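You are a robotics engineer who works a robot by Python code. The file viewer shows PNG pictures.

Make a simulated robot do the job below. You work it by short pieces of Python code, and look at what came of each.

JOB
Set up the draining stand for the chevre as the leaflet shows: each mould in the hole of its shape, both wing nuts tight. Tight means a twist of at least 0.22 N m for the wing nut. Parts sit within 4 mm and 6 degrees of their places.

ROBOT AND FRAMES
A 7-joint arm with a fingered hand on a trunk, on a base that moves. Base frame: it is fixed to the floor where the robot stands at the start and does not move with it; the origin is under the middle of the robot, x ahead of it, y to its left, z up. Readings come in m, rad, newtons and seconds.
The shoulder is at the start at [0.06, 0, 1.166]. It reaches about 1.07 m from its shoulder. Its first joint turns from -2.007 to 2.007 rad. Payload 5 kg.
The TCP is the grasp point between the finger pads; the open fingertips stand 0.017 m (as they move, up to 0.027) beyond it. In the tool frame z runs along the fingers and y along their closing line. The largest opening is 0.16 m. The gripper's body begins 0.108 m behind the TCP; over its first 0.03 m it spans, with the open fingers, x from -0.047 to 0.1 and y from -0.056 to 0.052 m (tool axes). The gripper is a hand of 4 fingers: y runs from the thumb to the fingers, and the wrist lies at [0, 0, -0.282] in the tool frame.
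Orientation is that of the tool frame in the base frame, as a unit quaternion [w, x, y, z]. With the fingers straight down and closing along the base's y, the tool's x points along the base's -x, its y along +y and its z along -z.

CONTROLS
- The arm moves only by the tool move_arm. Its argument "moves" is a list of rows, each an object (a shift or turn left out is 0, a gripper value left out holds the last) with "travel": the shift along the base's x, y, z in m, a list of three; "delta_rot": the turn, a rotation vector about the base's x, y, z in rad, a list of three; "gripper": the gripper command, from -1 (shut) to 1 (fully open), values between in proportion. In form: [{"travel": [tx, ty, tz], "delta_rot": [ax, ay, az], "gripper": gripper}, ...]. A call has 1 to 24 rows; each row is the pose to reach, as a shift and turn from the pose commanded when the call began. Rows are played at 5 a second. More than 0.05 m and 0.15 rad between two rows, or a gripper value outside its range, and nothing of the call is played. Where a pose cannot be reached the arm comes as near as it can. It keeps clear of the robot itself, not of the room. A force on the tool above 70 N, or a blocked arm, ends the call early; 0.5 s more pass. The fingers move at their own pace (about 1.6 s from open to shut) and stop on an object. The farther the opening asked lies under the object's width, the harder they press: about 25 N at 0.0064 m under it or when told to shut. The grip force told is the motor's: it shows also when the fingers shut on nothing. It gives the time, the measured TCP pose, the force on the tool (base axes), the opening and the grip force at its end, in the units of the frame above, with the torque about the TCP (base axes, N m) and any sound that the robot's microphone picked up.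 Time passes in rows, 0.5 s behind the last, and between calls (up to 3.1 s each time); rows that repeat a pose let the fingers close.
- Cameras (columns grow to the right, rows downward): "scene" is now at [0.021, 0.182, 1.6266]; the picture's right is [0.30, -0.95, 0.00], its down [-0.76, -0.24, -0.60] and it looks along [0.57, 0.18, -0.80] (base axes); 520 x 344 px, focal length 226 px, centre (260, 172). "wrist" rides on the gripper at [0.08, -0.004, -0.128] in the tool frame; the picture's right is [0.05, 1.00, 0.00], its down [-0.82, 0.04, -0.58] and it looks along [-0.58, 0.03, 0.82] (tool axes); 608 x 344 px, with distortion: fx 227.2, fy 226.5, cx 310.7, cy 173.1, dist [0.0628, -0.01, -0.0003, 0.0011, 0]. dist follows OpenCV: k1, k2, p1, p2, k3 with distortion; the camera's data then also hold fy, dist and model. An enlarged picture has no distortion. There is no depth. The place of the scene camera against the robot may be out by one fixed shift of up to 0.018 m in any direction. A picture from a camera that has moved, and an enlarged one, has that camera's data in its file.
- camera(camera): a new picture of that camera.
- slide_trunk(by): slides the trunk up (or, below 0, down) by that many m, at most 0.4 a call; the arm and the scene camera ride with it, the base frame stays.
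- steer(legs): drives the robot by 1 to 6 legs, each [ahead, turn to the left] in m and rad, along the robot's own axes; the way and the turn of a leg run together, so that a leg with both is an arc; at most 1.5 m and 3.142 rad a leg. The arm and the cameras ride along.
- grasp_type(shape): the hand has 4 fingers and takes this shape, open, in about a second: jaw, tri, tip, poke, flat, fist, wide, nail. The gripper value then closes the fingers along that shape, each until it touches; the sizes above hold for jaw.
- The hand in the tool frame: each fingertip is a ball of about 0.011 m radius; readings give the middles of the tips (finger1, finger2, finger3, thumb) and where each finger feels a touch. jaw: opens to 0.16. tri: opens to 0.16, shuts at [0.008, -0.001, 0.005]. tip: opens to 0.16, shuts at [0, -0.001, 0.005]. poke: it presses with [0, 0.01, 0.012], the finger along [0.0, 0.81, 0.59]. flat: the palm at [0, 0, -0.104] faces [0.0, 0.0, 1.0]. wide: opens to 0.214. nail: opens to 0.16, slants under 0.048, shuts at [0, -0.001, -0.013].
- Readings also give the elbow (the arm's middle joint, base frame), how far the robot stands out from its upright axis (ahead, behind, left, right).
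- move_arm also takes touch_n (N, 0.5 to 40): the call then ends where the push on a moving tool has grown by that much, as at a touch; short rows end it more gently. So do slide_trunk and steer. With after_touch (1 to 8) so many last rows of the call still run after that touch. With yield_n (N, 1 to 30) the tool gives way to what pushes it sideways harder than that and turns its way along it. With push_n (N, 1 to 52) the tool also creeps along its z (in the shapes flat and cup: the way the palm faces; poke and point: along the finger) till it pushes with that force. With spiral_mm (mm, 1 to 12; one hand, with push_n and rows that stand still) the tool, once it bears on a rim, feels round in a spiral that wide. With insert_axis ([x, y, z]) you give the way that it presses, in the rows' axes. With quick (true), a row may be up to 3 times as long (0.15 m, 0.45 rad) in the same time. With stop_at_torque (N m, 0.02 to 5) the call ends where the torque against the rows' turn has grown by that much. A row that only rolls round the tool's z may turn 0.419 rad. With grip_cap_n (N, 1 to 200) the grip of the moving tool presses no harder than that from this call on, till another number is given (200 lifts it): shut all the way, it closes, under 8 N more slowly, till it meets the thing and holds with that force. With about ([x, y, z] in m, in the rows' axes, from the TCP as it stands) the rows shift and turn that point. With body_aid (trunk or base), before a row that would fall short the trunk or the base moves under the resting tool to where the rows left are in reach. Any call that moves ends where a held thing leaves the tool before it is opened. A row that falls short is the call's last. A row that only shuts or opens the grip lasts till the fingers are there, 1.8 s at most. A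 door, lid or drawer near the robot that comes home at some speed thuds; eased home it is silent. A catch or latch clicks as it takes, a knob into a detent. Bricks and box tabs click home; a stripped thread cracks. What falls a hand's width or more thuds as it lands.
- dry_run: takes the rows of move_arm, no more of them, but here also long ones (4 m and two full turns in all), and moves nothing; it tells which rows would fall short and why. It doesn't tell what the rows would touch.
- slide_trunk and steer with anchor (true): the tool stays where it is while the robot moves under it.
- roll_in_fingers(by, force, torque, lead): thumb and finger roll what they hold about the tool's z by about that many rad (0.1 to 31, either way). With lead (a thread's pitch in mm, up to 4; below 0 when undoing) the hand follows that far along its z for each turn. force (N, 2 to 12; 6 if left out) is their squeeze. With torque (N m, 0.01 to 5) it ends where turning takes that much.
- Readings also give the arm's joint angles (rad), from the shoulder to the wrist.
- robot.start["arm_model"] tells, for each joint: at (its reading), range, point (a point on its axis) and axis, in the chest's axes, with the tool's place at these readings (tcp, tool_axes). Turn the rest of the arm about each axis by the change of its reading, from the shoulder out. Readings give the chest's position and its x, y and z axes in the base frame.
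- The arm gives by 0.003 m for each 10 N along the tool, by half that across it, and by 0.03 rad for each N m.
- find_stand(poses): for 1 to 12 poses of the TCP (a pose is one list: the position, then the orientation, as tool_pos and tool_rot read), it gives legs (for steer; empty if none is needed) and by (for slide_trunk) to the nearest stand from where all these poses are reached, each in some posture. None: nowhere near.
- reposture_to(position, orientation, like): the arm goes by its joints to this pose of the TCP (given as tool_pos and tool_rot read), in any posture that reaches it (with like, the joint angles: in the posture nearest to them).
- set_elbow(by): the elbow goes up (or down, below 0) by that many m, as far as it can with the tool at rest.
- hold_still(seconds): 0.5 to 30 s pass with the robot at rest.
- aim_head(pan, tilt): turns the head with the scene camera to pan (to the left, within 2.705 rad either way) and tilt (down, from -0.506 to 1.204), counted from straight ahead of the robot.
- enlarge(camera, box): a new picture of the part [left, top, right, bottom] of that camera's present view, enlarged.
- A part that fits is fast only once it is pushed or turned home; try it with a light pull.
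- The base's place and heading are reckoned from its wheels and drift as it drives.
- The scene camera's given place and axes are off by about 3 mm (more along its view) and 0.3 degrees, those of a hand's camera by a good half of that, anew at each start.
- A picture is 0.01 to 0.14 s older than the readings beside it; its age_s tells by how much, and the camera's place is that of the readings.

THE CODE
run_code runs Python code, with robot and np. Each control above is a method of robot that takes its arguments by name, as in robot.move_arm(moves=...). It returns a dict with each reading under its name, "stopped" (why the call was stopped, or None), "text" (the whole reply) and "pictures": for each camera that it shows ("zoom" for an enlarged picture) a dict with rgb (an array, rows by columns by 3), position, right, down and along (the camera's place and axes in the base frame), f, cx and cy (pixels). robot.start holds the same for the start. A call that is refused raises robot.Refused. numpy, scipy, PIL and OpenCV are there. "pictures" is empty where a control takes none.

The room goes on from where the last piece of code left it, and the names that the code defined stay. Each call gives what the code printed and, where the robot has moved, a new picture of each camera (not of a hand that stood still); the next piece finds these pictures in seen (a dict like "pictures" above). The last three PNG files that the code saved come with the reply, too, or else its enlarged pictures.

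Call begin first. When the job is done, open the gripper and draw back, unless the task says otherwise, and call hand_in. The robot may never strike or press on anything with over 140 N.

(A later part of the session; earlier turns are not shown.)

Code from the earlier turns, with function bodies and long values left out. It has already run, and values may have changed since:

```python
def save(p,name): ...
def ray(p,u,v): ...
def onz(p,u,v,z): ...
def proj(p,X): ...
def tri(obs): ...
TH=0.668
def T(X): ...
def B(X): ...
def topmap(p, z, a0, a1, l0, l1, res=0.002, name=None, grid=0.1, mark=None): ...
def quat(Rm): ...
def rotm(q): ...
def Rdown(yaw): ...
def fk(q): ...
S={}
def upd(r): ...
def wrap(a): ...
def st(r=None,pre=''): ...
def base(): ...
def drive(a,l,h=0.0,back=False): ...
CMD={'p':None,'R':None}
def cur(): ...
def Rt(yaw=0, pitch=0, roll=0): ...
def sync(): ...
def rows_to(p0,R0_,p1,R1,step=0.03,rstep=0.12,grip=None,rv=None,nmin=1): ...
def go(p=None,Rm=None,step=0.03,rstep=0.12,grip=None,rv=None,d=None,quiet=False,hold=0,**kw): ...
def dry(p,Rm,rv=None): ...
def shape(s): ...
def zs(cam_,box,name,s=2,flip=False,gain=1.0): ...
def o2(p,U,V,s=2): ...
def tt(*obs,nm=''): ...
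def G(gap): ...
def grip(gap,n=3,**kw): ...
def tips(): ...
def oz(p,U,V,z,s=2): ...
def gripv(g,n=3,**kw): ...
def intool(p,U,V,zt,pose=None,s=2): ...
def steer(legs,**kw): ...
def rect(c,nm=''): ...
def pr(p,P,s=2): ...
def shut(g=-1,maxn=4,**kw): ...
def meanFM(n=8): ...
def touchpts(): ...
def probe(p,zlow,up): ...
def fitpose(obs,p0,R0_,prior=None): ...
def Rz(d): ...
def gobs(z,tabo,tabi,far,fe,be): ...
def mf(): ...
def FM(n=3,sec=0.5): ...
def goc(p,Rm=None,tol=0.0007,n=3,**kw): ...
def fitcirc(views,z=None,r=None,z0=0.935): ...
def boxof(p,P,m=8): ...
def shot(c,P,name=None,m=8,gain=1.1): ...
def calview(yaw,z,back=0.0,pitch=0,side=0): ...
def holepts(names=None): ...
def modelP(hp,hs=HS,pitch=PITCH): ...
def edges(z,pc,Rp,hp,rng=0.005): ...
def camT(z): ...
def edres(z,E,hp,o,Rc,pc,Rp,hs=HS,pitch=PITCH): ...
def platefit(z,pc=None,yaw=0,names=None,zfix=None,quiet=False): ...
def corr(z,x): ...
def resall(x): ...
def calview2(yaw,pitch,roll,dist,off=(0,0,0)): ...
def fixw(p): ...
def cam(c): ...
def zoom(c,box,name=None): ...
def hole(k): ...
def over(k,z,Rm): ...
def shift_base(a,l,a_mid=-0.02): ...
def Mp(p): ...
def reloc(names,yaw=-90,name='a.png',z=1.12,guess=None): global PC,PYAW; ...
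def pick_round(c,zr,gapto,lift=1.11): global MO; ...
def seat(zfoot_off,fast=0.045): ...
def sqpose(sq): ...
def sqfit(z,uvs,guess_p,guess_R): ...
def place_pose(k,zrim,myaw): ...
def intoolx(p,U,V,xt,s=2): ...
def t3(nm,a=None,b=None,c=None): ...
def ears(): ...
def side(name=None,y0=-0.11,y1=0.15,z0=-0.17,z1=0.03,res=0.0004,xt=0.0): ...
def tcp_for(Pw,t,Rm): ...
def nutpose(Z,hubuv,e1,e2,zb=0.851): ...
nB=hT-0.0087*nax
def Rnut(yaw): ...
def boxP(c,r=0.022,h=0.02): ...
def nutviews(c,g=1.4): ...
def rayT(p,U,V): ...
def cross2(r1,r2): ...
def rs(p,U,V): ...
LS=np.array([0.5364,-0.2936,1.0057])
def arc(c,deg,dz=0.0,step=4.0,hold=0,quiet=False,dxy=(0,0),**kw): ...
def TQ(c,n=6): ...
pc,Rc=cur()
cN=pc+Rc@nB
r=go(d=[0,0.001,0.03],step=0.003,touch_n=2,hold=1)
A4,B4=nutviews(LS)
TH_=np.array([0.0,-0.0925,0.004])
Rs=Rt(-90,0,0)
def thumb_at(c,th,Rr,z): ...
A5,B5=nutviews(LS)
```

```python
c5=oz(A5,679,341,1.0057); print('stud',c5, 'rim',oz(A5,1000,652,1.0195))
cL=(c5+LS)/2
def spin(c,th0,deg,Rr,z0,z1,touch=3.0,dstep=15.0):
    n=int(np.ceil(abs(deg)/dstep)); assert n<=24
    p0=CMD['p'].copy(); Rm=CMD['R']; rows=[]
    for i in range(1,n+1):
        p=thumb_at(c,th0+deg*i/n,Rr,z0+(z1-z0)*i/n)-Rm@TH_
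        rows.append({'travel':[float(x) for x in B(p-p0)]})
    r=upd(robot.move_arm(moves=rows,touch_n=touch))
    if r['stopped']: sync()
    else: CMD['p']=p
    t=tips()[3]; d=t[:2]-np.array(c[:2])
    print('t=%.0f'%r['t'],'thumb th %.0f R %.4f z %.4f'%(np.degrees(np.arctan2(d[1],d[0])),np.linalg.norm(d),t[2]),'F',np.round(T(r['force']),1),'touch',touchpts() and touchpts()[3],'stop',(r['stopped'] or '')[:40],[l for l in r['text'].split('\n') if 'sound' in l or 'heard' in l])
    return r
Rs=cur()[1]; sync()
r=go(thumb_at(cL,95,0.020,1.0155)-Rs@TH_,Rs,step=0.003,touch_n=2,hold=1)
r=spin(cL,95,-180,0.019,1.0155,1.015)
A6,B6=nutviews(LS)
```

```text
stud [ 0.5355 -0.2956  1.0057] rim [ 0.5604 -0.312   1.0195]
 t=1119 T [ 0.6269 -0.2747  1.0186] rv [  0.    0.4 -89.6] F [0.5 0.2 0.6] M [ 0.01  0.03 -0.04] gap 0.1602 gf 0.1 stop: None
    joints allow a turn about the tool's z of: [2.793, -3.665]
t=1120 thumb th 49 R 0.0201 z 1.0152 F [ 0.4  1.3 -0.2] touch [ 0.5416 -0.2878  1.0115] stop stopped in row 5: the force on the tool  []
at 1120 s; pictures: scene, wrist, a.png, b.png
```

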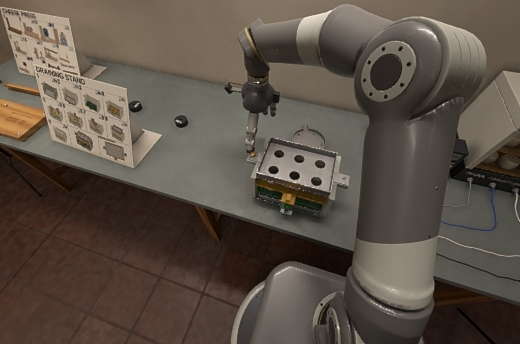

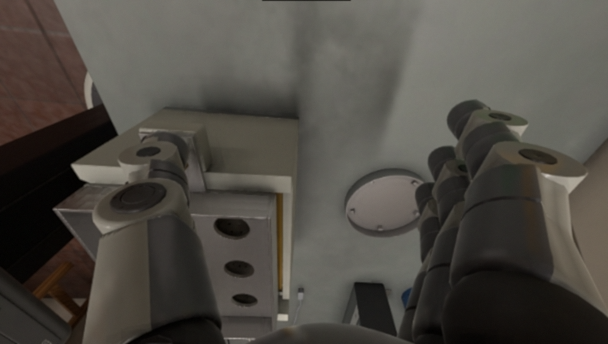

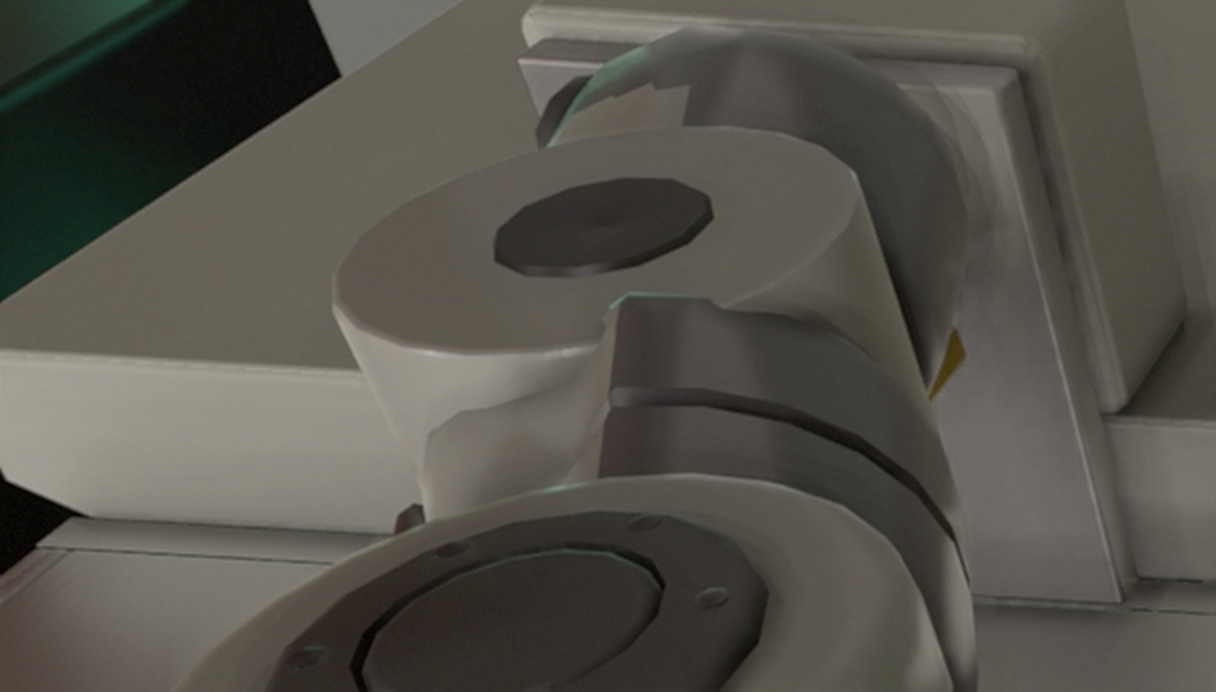

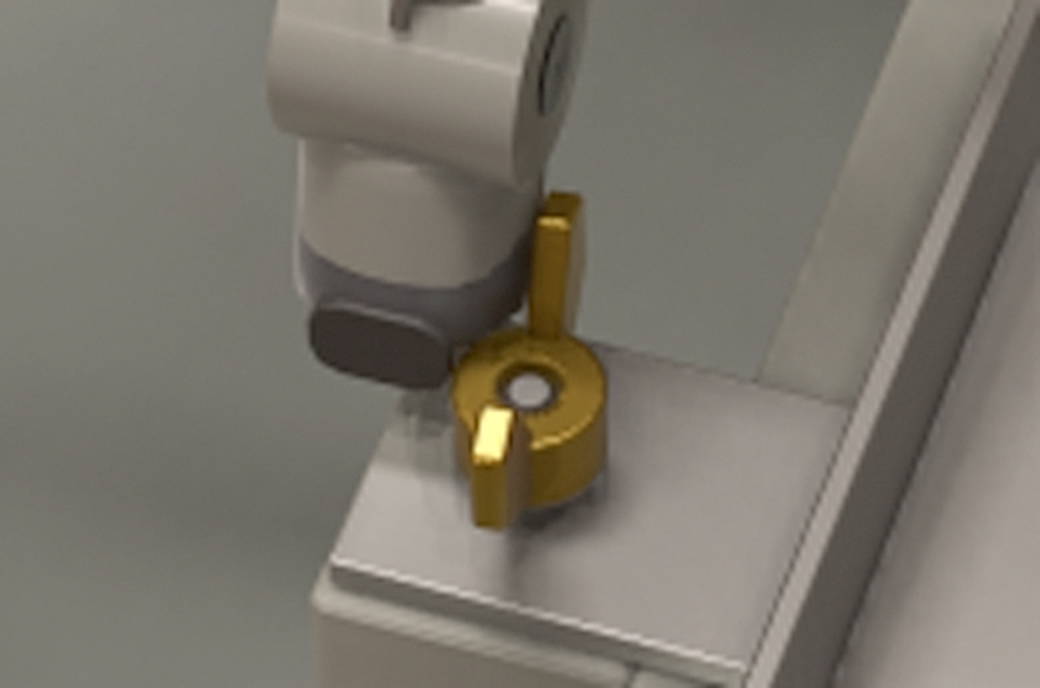

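```python
go(thumb_at(cL,95,0.022,1.018)-Rs@TH_,Rs,step=0.003,quiet=True)
go(d=[0,0.002,0.025],step=0.006,quiet=True)
Rs=Rt(-90,0,-15)
go(thumb_at(cL,95,0.024,1.043)-Rs@TH_,Rs,step=0.006,rstep=0.04,hold=1)
r=go(thumb_at(cL,95,0.020,1.016)-Rs@TH_,Rs,step=0.003,touch_n=2,hold=1)
print(tips())
r=spin(cL,95,-120,0.020,1.016,1.016,touch=5,dstep=10)
A6,B6=nutviews(LS)
```

```text
t=1125 T [ 0.6236 -0.2708  1.0225] rv [-11.8  11.6 -89.6] F [-1.1 -0.6 -0.4] M [-0.01  0.02  0.  ] gap 0.1602 gf 0.0 stop: None
    joints allow a turn about the tool's z of: [4.363, -3.316]
 t=1128 T [ 0.6239 -0.2742  0.9949] rv [-11.8  11.6 -89.6] F [ 0.8 -0.1  0.1] M [0.   0.   0.01] gap 0.1602 gf 0.0 stop: None
    joints allow a turn about the tool's z of: [4.363, -3.491]
[[ 0.7104 -0.2449  0.9657]
 [ 0.7099 -0.2742  0.965 ]
 [ 0.7103 -0.3047  0.9659]
 [ 0.5334 -0.2745  1.0147]]
t=1130 thumb th 11 R 0.0187 z 1.0160 F [-0.1  1.1 -0.4] touch [ 0.5414 -0.2993  1.0105] stop stopped in row 11: the force on the tool []
at 1130 s; pictures: scene, wrist, a.png, b.png
```

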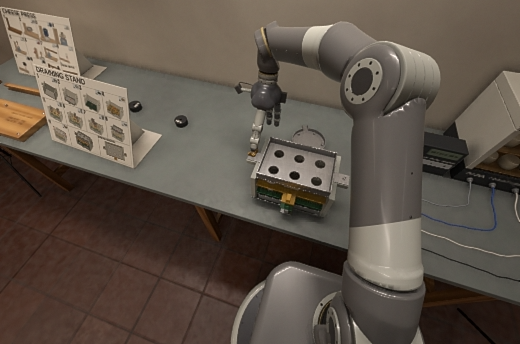

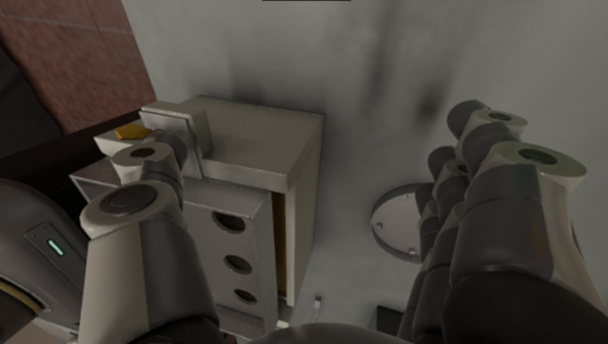

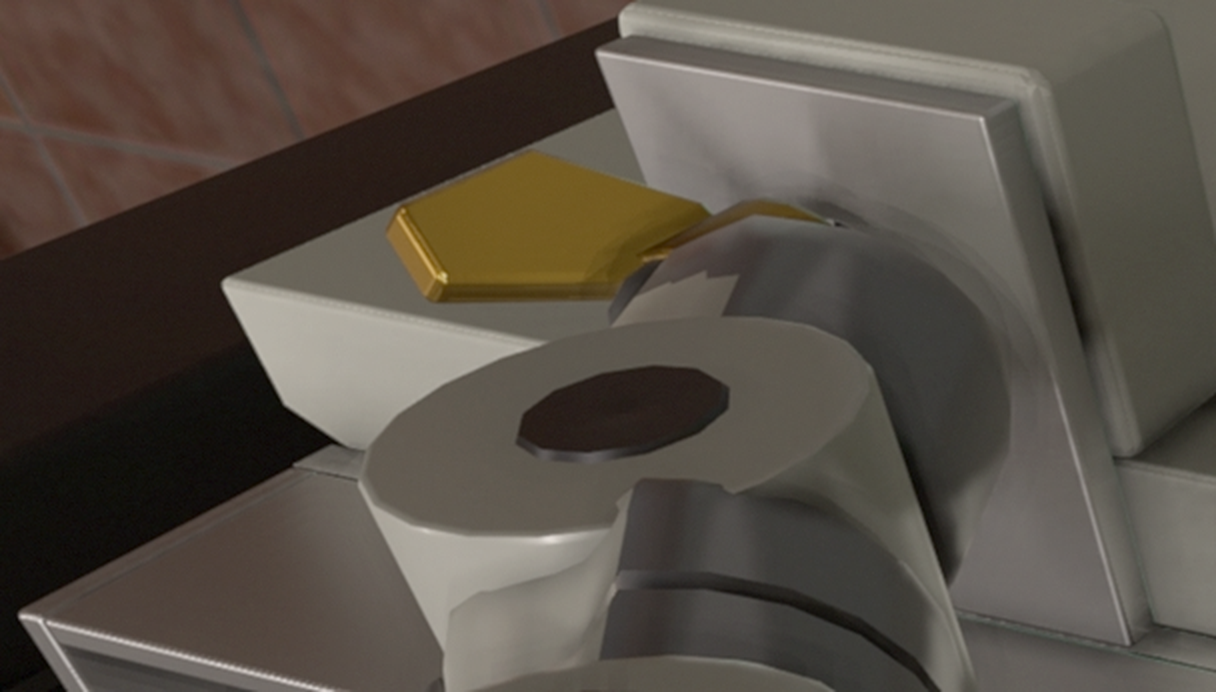

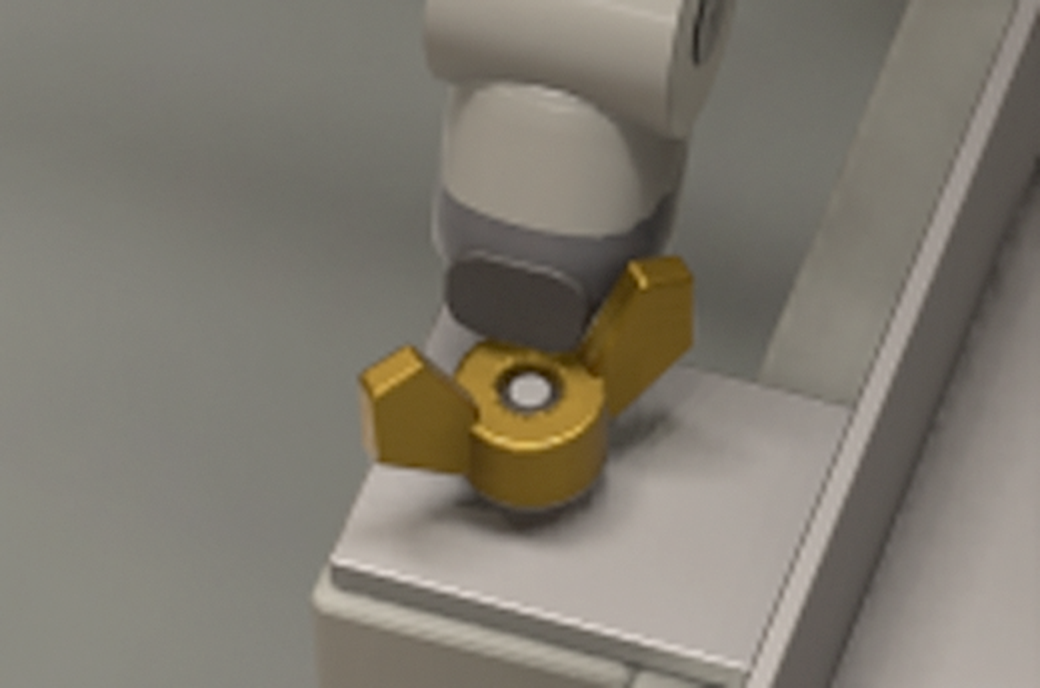

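```python
cS=cL+np.array([0.0012,0,0])
r=go(thumb_at(cS,14,0.021,1.016)-Rs@TH_,Rs,step=0.001,quiet=True)
r=spin(cS,14,-110,0.0208,1.016,1.016,touch=6,dstep=10)
if not r['stopped']: r=spin(cS,-96,-169,0.0205,1.016,1.0155,touch=6,dstep=10)
A6,B6=nutviews(LS)
```

```text
t=1133 thumb th 1 R 0.0255 z 1.0154 F [ 0.2 -0.2  0.1] touch None stop stopped in row 3: the force on the tool  []
at 1133 s; pictures: scene, wrist, a.png, b.png
```

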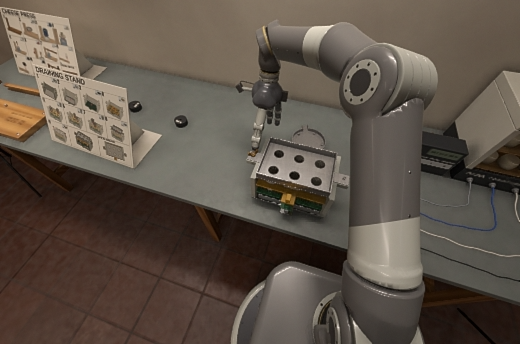

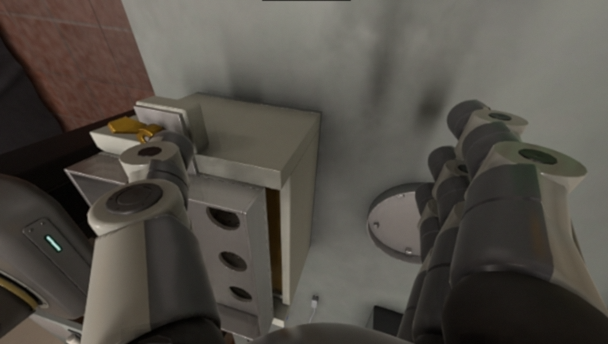

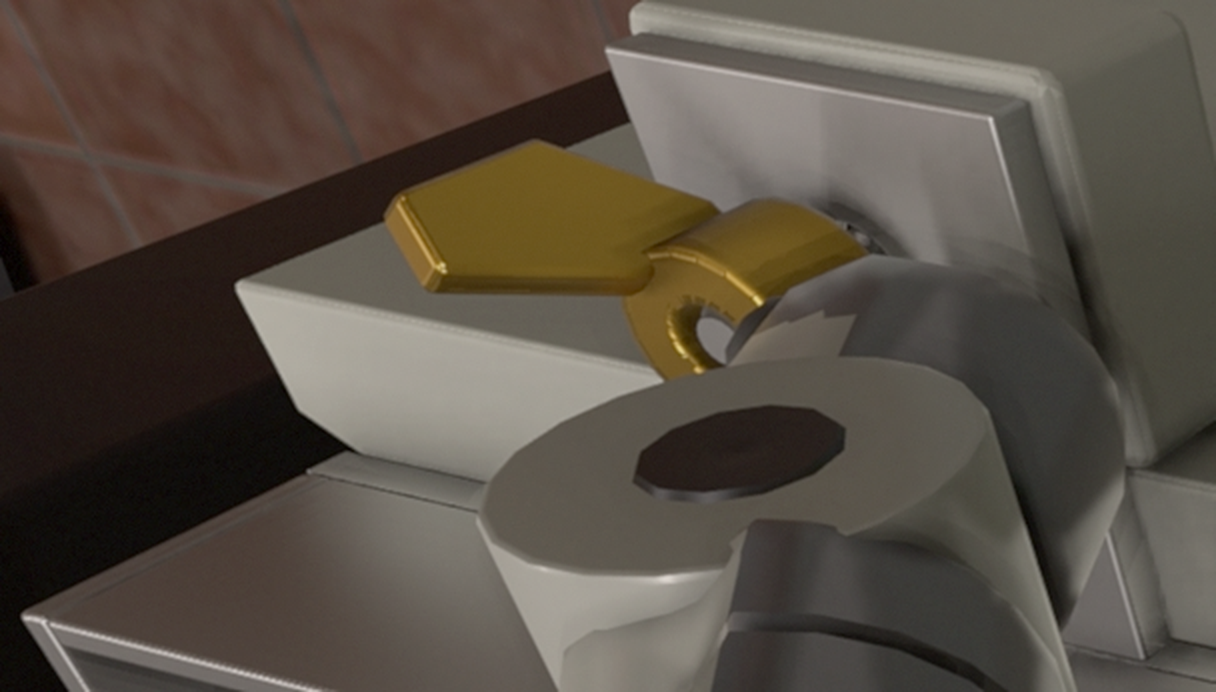

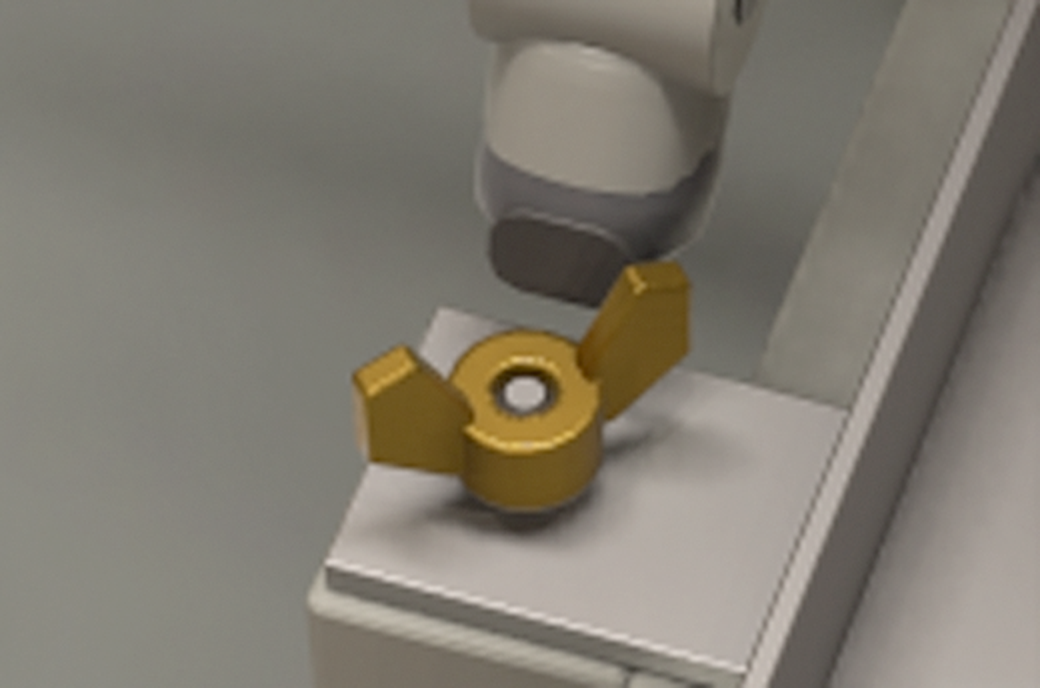

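```python
def probe(th,Rr,z,c=None):
    c=cS if c is None else c
    go(thumb_at(c,th,Rr,z)-Rs@TH_,Rs,step=0.001,quiet=True,hold=3,touch_n=9)
    F=mf(); t=tips()[3]; d=t[:2]-cL[:2]; tp_=touchpts(); tp_=tp_[3] if tp_ else None
    s='th %.0f R %.1f z %.4f F %s'%(np.degrees(np.arctan2(d[1],d[0])),1000*np.linalg.norm(d),t[2],np.round(F,1))
    if tp_ is not None:
        e=tp_[:2]-cL[:2]; s+=' contact th %.0f r %.1f z %.4f torque %.3f'%(np.degrees(np.arctan2(e[1],e[0])),1000*np.linalg.norm(e),tp_[2],e[0]*F[1]-e[1]*F[0])
    print(s,(S['stopped'] or '')[:30]); return F
for th in (14,10,7,4,1,-2,-5,-8,-11):
    F=probe(th,0.020,1.016)
    if np.linalg.norm(F)>7 or S['stopped']: break
A6,B6=nutviews(LS)
```

```text
th 9 R 21.3 z 1.0140 F [ 3.2  1.4 -0.1] contact th -30 r 9.7 z 1.0100 torque 0.027 
th 8 R 21.7 z 1.0167 F [ 3.8  2.3 -0.5] contact th -32 r 9.1 z 1.0090 torque 0.036 
th 8 R 22.2 z 1.0126 F [ 2.6  4.  -2. ] contact th -34 r 8.7 z 1.0094 torque 0.041 
th 4 R 20.0 z 1.0151 F [ 3.   3.8 -1.2] contact th -41 r 8.7 z 1.0092 torque 0.042 
th -4 R 20.7 z 1.0155 F [ 3.1  3.3 -1.2] contact th -49 r 11.2 z 1.0101 torque 0.051 
th -0 R 20.0 z 1.0146 F [ 2.6  2.8 -0.2] contact th -51 r 10.1 z 1.0090 torque 0.038 
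th -3 R 20.5 z 1.0150 F [2.3 2.6 0.5] contact th -51 r 10.6 z 1.0098 torque 0.036 
th -12 R 22.2 z 1.0166 F [ 1.6  1.3 -0.3] contact th -57 r 15.0 z 1.0105 torque 0.031 
th -15 R 20.4 z 1.0165 F [ 1.9  1.6 -0. ] contact th -63 r 14.4 z 1.0103 torque 0.036
at 1145 s; pictures: scene, wrist, a.png, b.png
```

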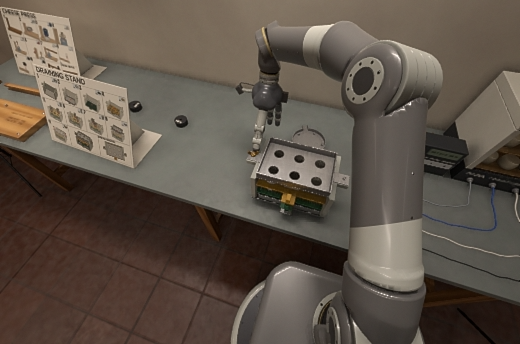

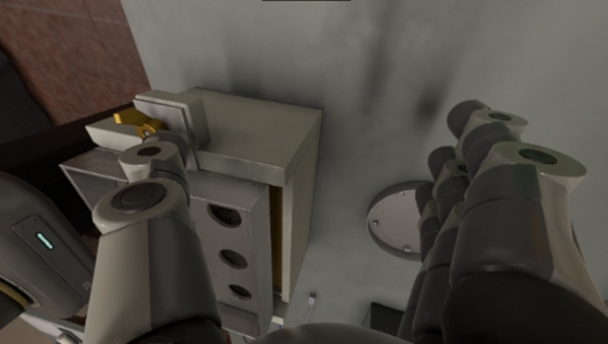

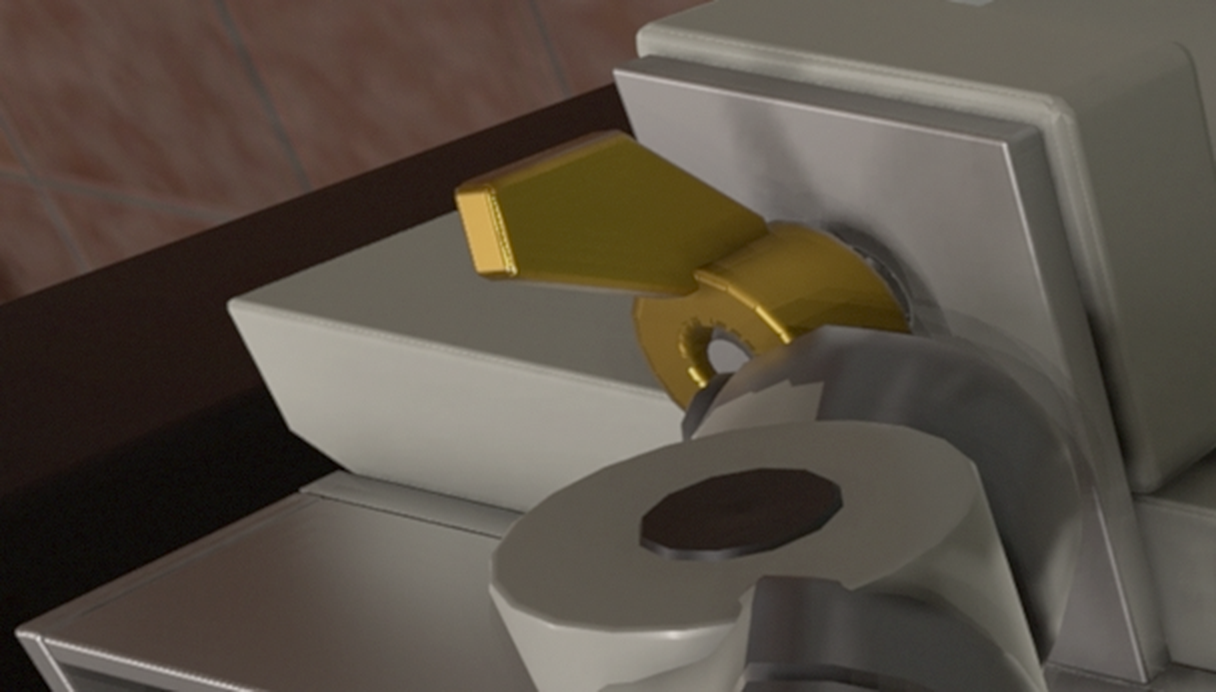

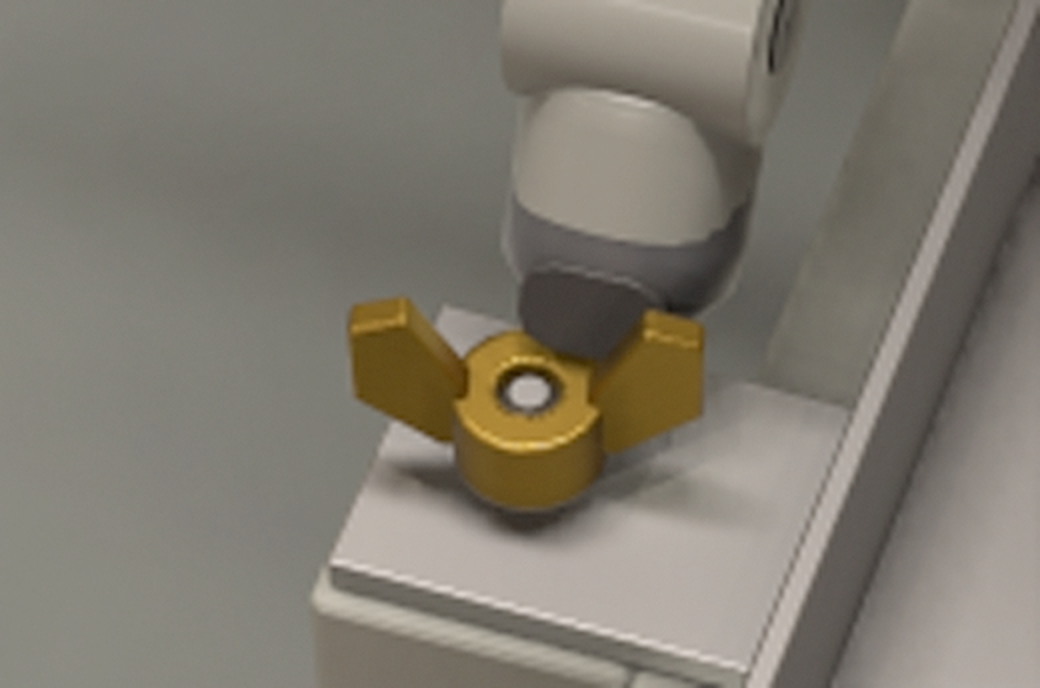

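```python
cS=cL+np.array([0.0012,0.0005,0])
TH=-11.0 if False else TH
thS=-11.0; zS=1.016
def run(turns_deg,Rr=0.0197,touch=9,pitch=0.001,seg=120):
    global thS,zS
    done=0
    while done<turns_deg:
        dz=-pitch*seg/360
        r=spin(cS,thS,-seg,Rr,zS,zS+dz,touch=touch,dstep=seg/24)
        if r['stopped']:
            d=tips()[3][:2]-cS[:2]; a=np.degrees(np.arctan2(d[1],d[0])); thS=a+360*np.round((thS-seg/2-a)/360); return False
        thS-=seg; zS+=dz; done+=seg
    return True
print(run(360),thS,zS)
A6,B6=nutviews(LS)
```

```text
t=1151 thumb th -129 R 0.0229 z 1.0144 F [ 0.1 -1.3 -0.5] touch [ 0.5196 -0.2998  1.015 ] stop  []
t=1156 thumb th 114 R 0.0200 z 1.0162 F [-3.2 -0.3  1.6] touch [ 0.5411 -0.2809  1.0186] stop  []
t=1161 thumb th 10 R 0.0189 z 1.0148 F [-0.6  4.1  1. ] touch [ 0.5434 -0.2981  1.0096] stop stopped in row 24: the force on the tool []
False -350.43715194004824 1.0153333333333334
at 1161 s; pictures: scene, wrist, a.png, b.png
```

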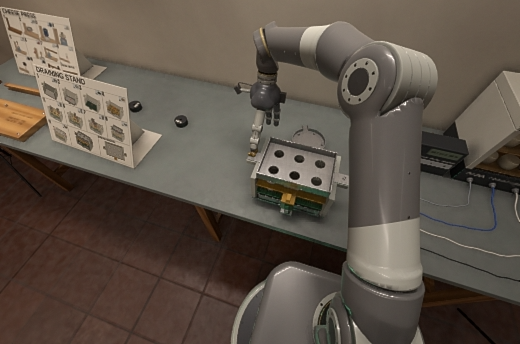

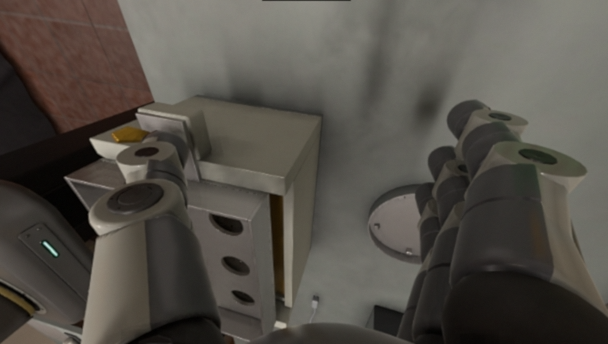

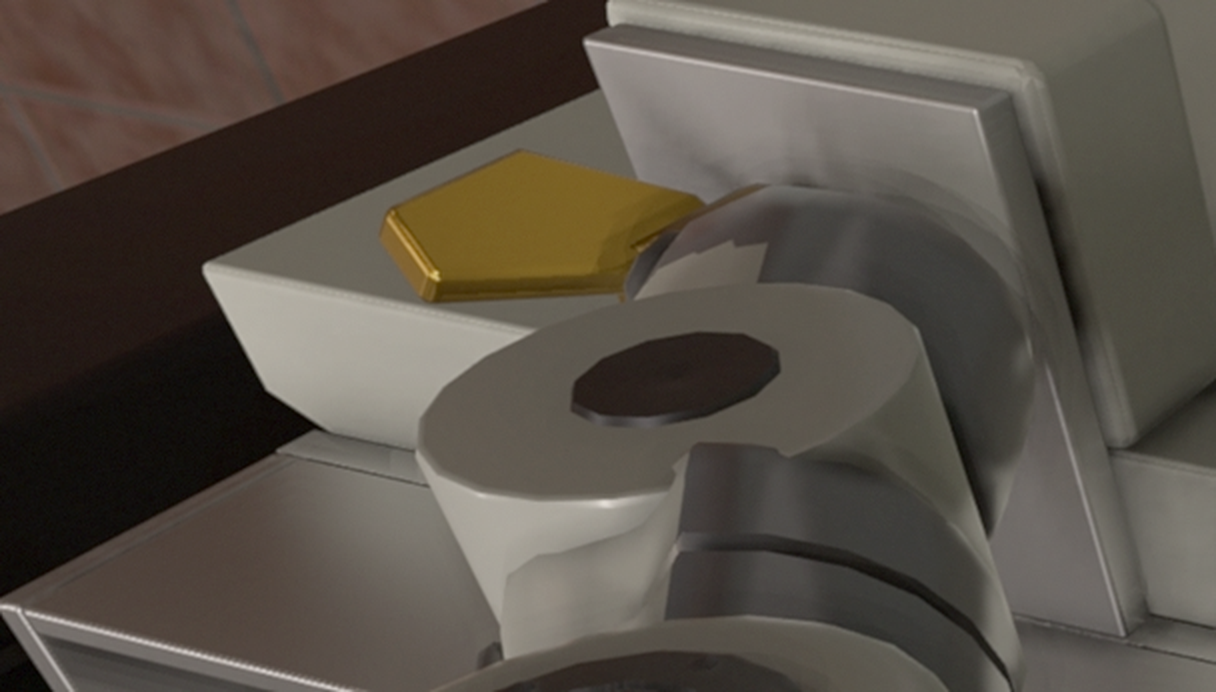

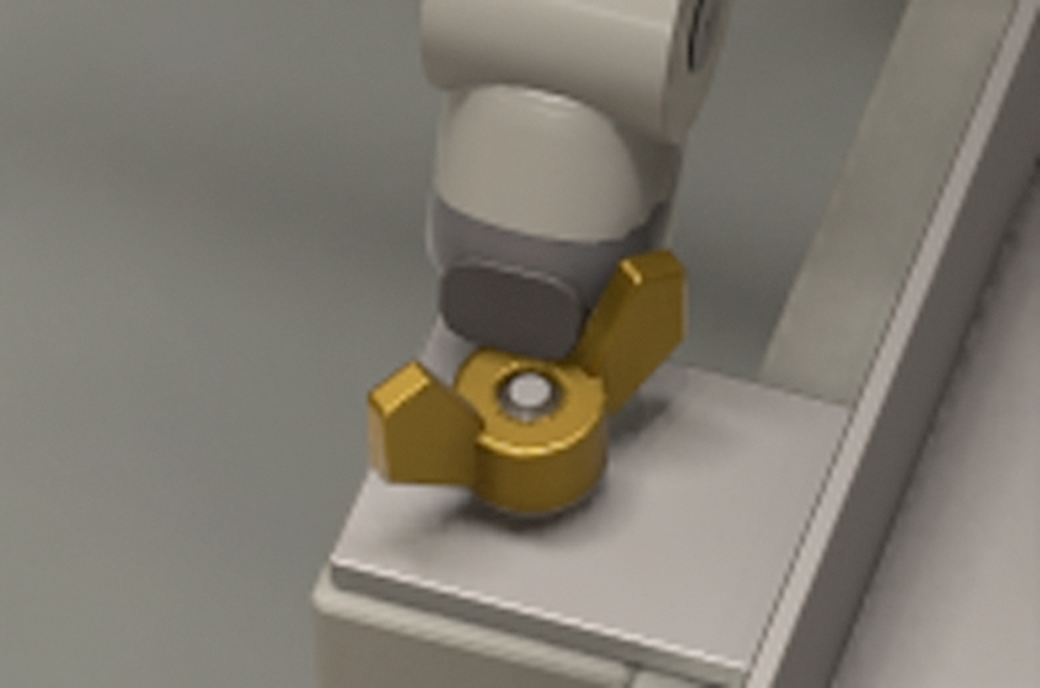

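```python
def thumb_at(c,th,Rr,z):
    w=(th-8+180)%360-180
    Rr=Rr+0.0028*np.exp(-(w/32)**2)
    return np.array([c[0]+Rr*np.cos(np.radians(th)),c[1]+Rr*np.sin(np.radians(th)),z])
thS=-346.0; zS=1.015
go(thumb_at(cS,thS,0.0197,zS)-Rs@TH_,Rs,step=0.001,quiet=True)
print(run(360,touch=8),thS,zS)
A6,B6=nutviews(LS)
```

```text
t=1164 thumb th -3 R 0.0273 z 1.0125 F [ 0.3 -0.2  0.2] touch None stop stopped in row 5: the force on the tool  []
False -362.93782243186433 1.015
at 1164 s; pictures: scene, wrist, a.png, b.png
```

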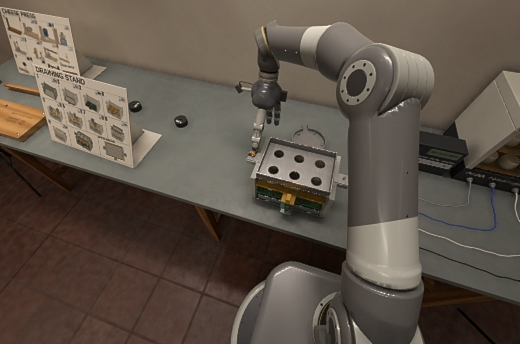

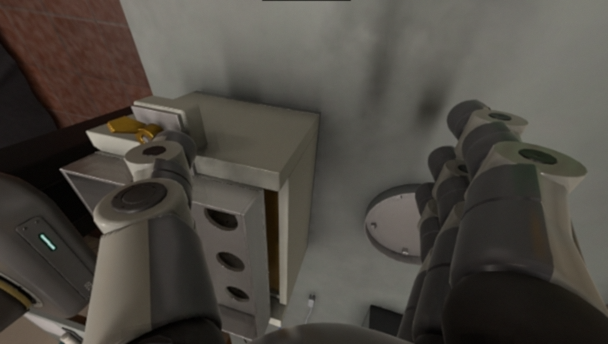

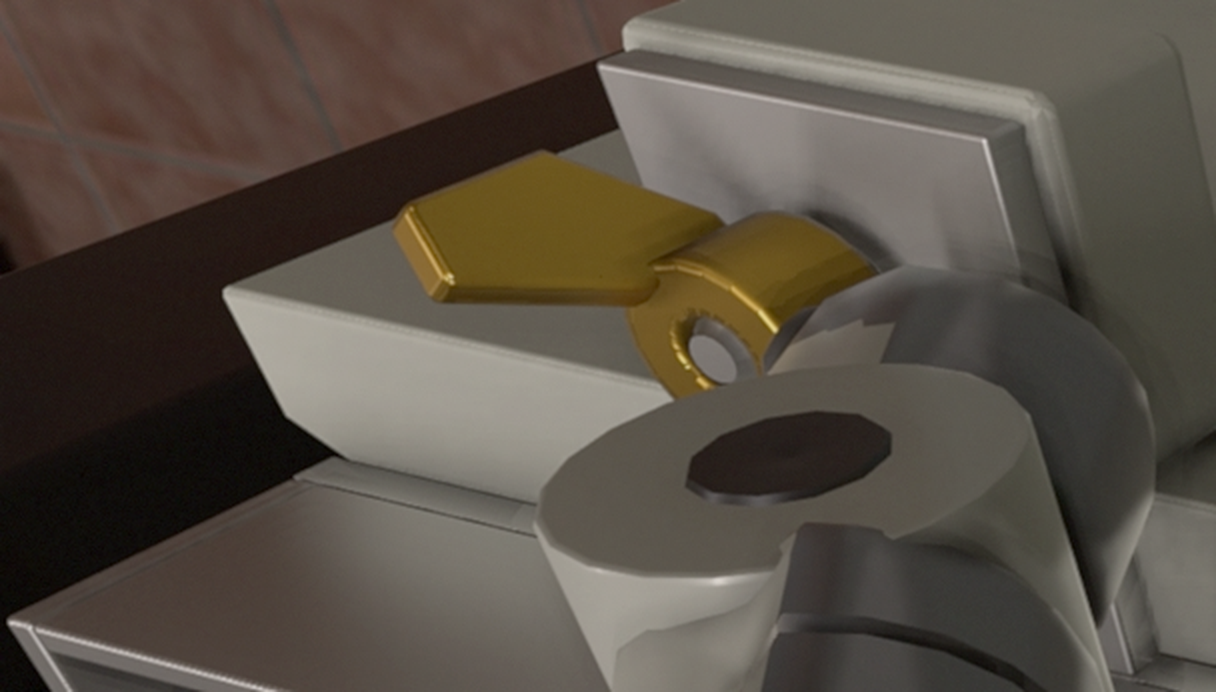

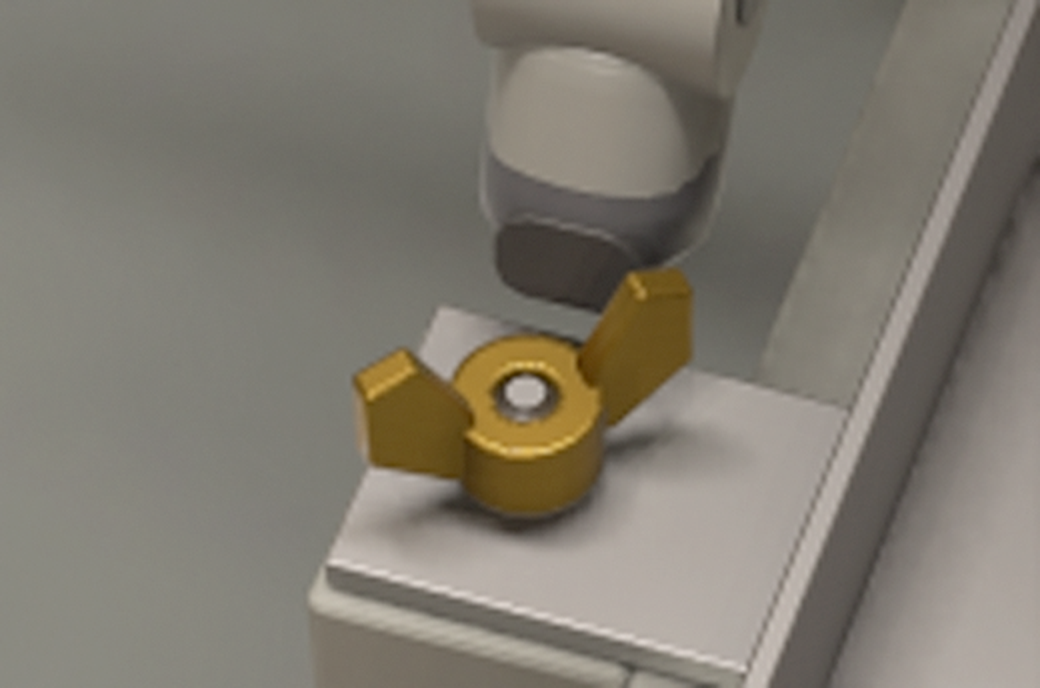

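```python
def thumb_at(c,th,Rr,z): return np.array([c[0]+Rr*np.cos(np.radians(th)),c[1]+Rr*np.sin(np.radians(th)),z])
go(thumb_at(cS,20,0.026,1.015)-Rs@TH_,Rs,step=0.002,quiet=True)
go(thumb_at(cS,22,0.020,1.015)-Rs@TH_,Rs,step=0.002,quiet=True)
for th in (14,10,6,2,-2,-6,-10,-15,-20):
    F=probe(th,0.0195,1.015)
    if np.linalg.norm(F)>7.5 or S['stopped']: break
A6,B6=nutviews(LS)
```

```text
th 13 R 21.0 z 1.0142 F [ 0.4 -0.1  0.2] 
th 11 R 22.7 z 1.0144 F [-0.4  0.9  0.2] contact th -26 r 9.7 z 1.0090 torque 0.006 
th 7 R 19.7 z 1.0129 F [-0.4  1.5  0.3] contact th -44 r 9.1 z 1.0074 torque 0.007 
th 6 R 18.4 z 1.0150 F [-1.2  2.7  0.8] contact th -56 r 8.1 z 1.0099 torque 0.004 
th 6 R 18.0 z 1.0152 F [-1.2  3.4  1.1] contact th -64 r 7.5 z 1.0095 torque 0.003 
th 9 R 19.6 z 1.0162 F [-1.5  4.9  1.1] contact th -28 r 8.2 z 1.0112 torque 0.029 
th 4 R 18.8 z 1.0146 F [-1.4  7.   0.7] contact th -44 r 8.7 z 1.0107 torque 0.036 
th 3 R 18.5 z 1.0160 F [-0.3  7.6  1.3] contact th -48 r 10.0 z 1.0132 torque 0.049
at 1176 s; pictures: scene, wrist, a.png, b.png
```

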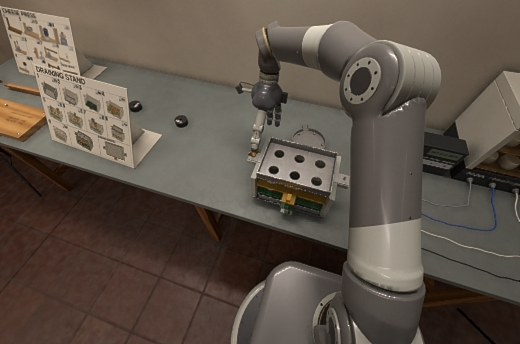

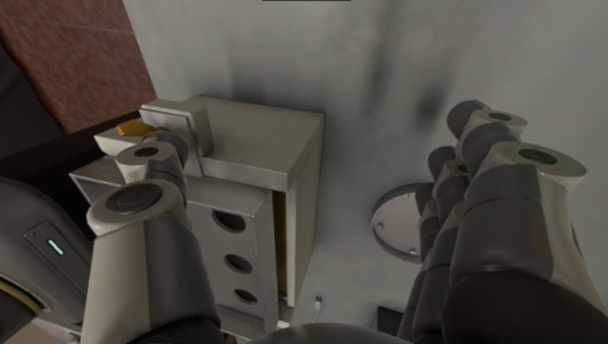

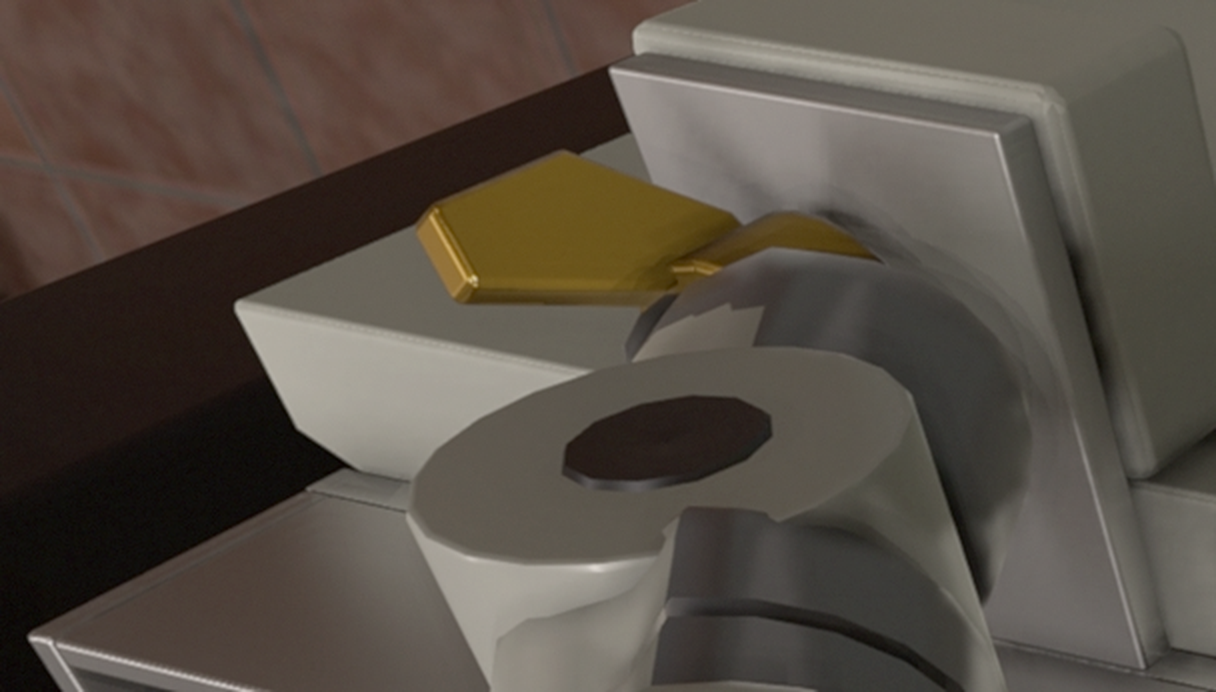

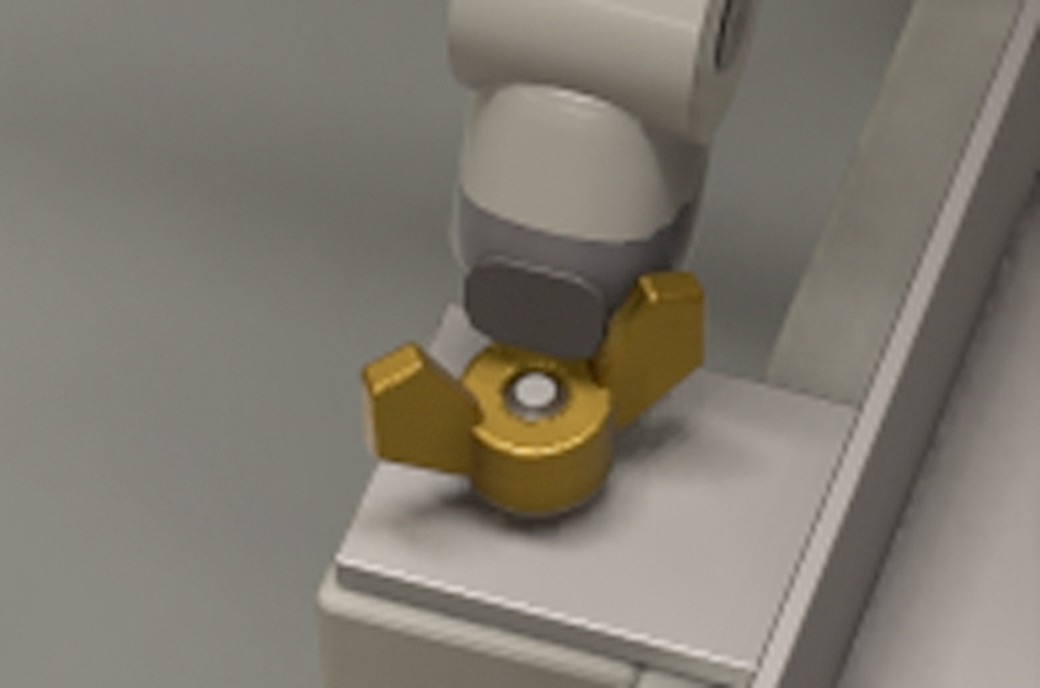

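```python
def hop(th_from,th_to,z,c=None,Rr=0.0205):
    c=cS if c is None else c
    go(thumb_at(c,th_from,0.0225,z+0.001)-Rs@TH_,Rs,step=0.002,quiet=True)
    go(d=[0,0,0.026],step=0.007,quiet=True)
    go(thumb_at(c,th_to,Rr,z+0.026)-Rs@TH_,Rs,step=0.008,quiet=True)
    r=go(thumb_at(c,th_to,Rr,z)-Rs@TH_,Rs,step=0.003,touch_n=2.5,quiet=True)
    if r['stopped']: st(r)
    return r
def half(th0,th1,z,touch=8,Rr=0.0197):
    mid=(th0+th1)/2
    r=spin(cS,th0,mid-th0,Rr,z,z-0.0002,touch=touch,dstep=abs(mid-th0)/22+1e-6)
    if not r['stopped']: r=spin(cS,mid,th1-mid,Rr,z-0.0002,z-0.0005,touch=touch,dstep=abs(mid-th0)/22+1e-6)
    return r
cS=cL+np.array([0.0005,0.0,0]); zS=1.0135
r=hop(30,205,zS)
if not r['stopped']: r=half(205,26,zS)
A6,B6=nutviews(LS)
```

```text
t=1188 thumb th 119 R 0.0216 z 1.0142 F [-3.2  0.2  1.5] touch [ 0.5404 -0.2808  1.0198] stop  []
t=1193 thumb th 45 R 0.0211 z 1.0131 F [-1.2  2.7  0.8] touch [ 0.5431 -0.2882  1.0108] stop stopped in row 22: the force on the tool []
at 1193 s; pictures: scene, wrist, a.png, b.png
```

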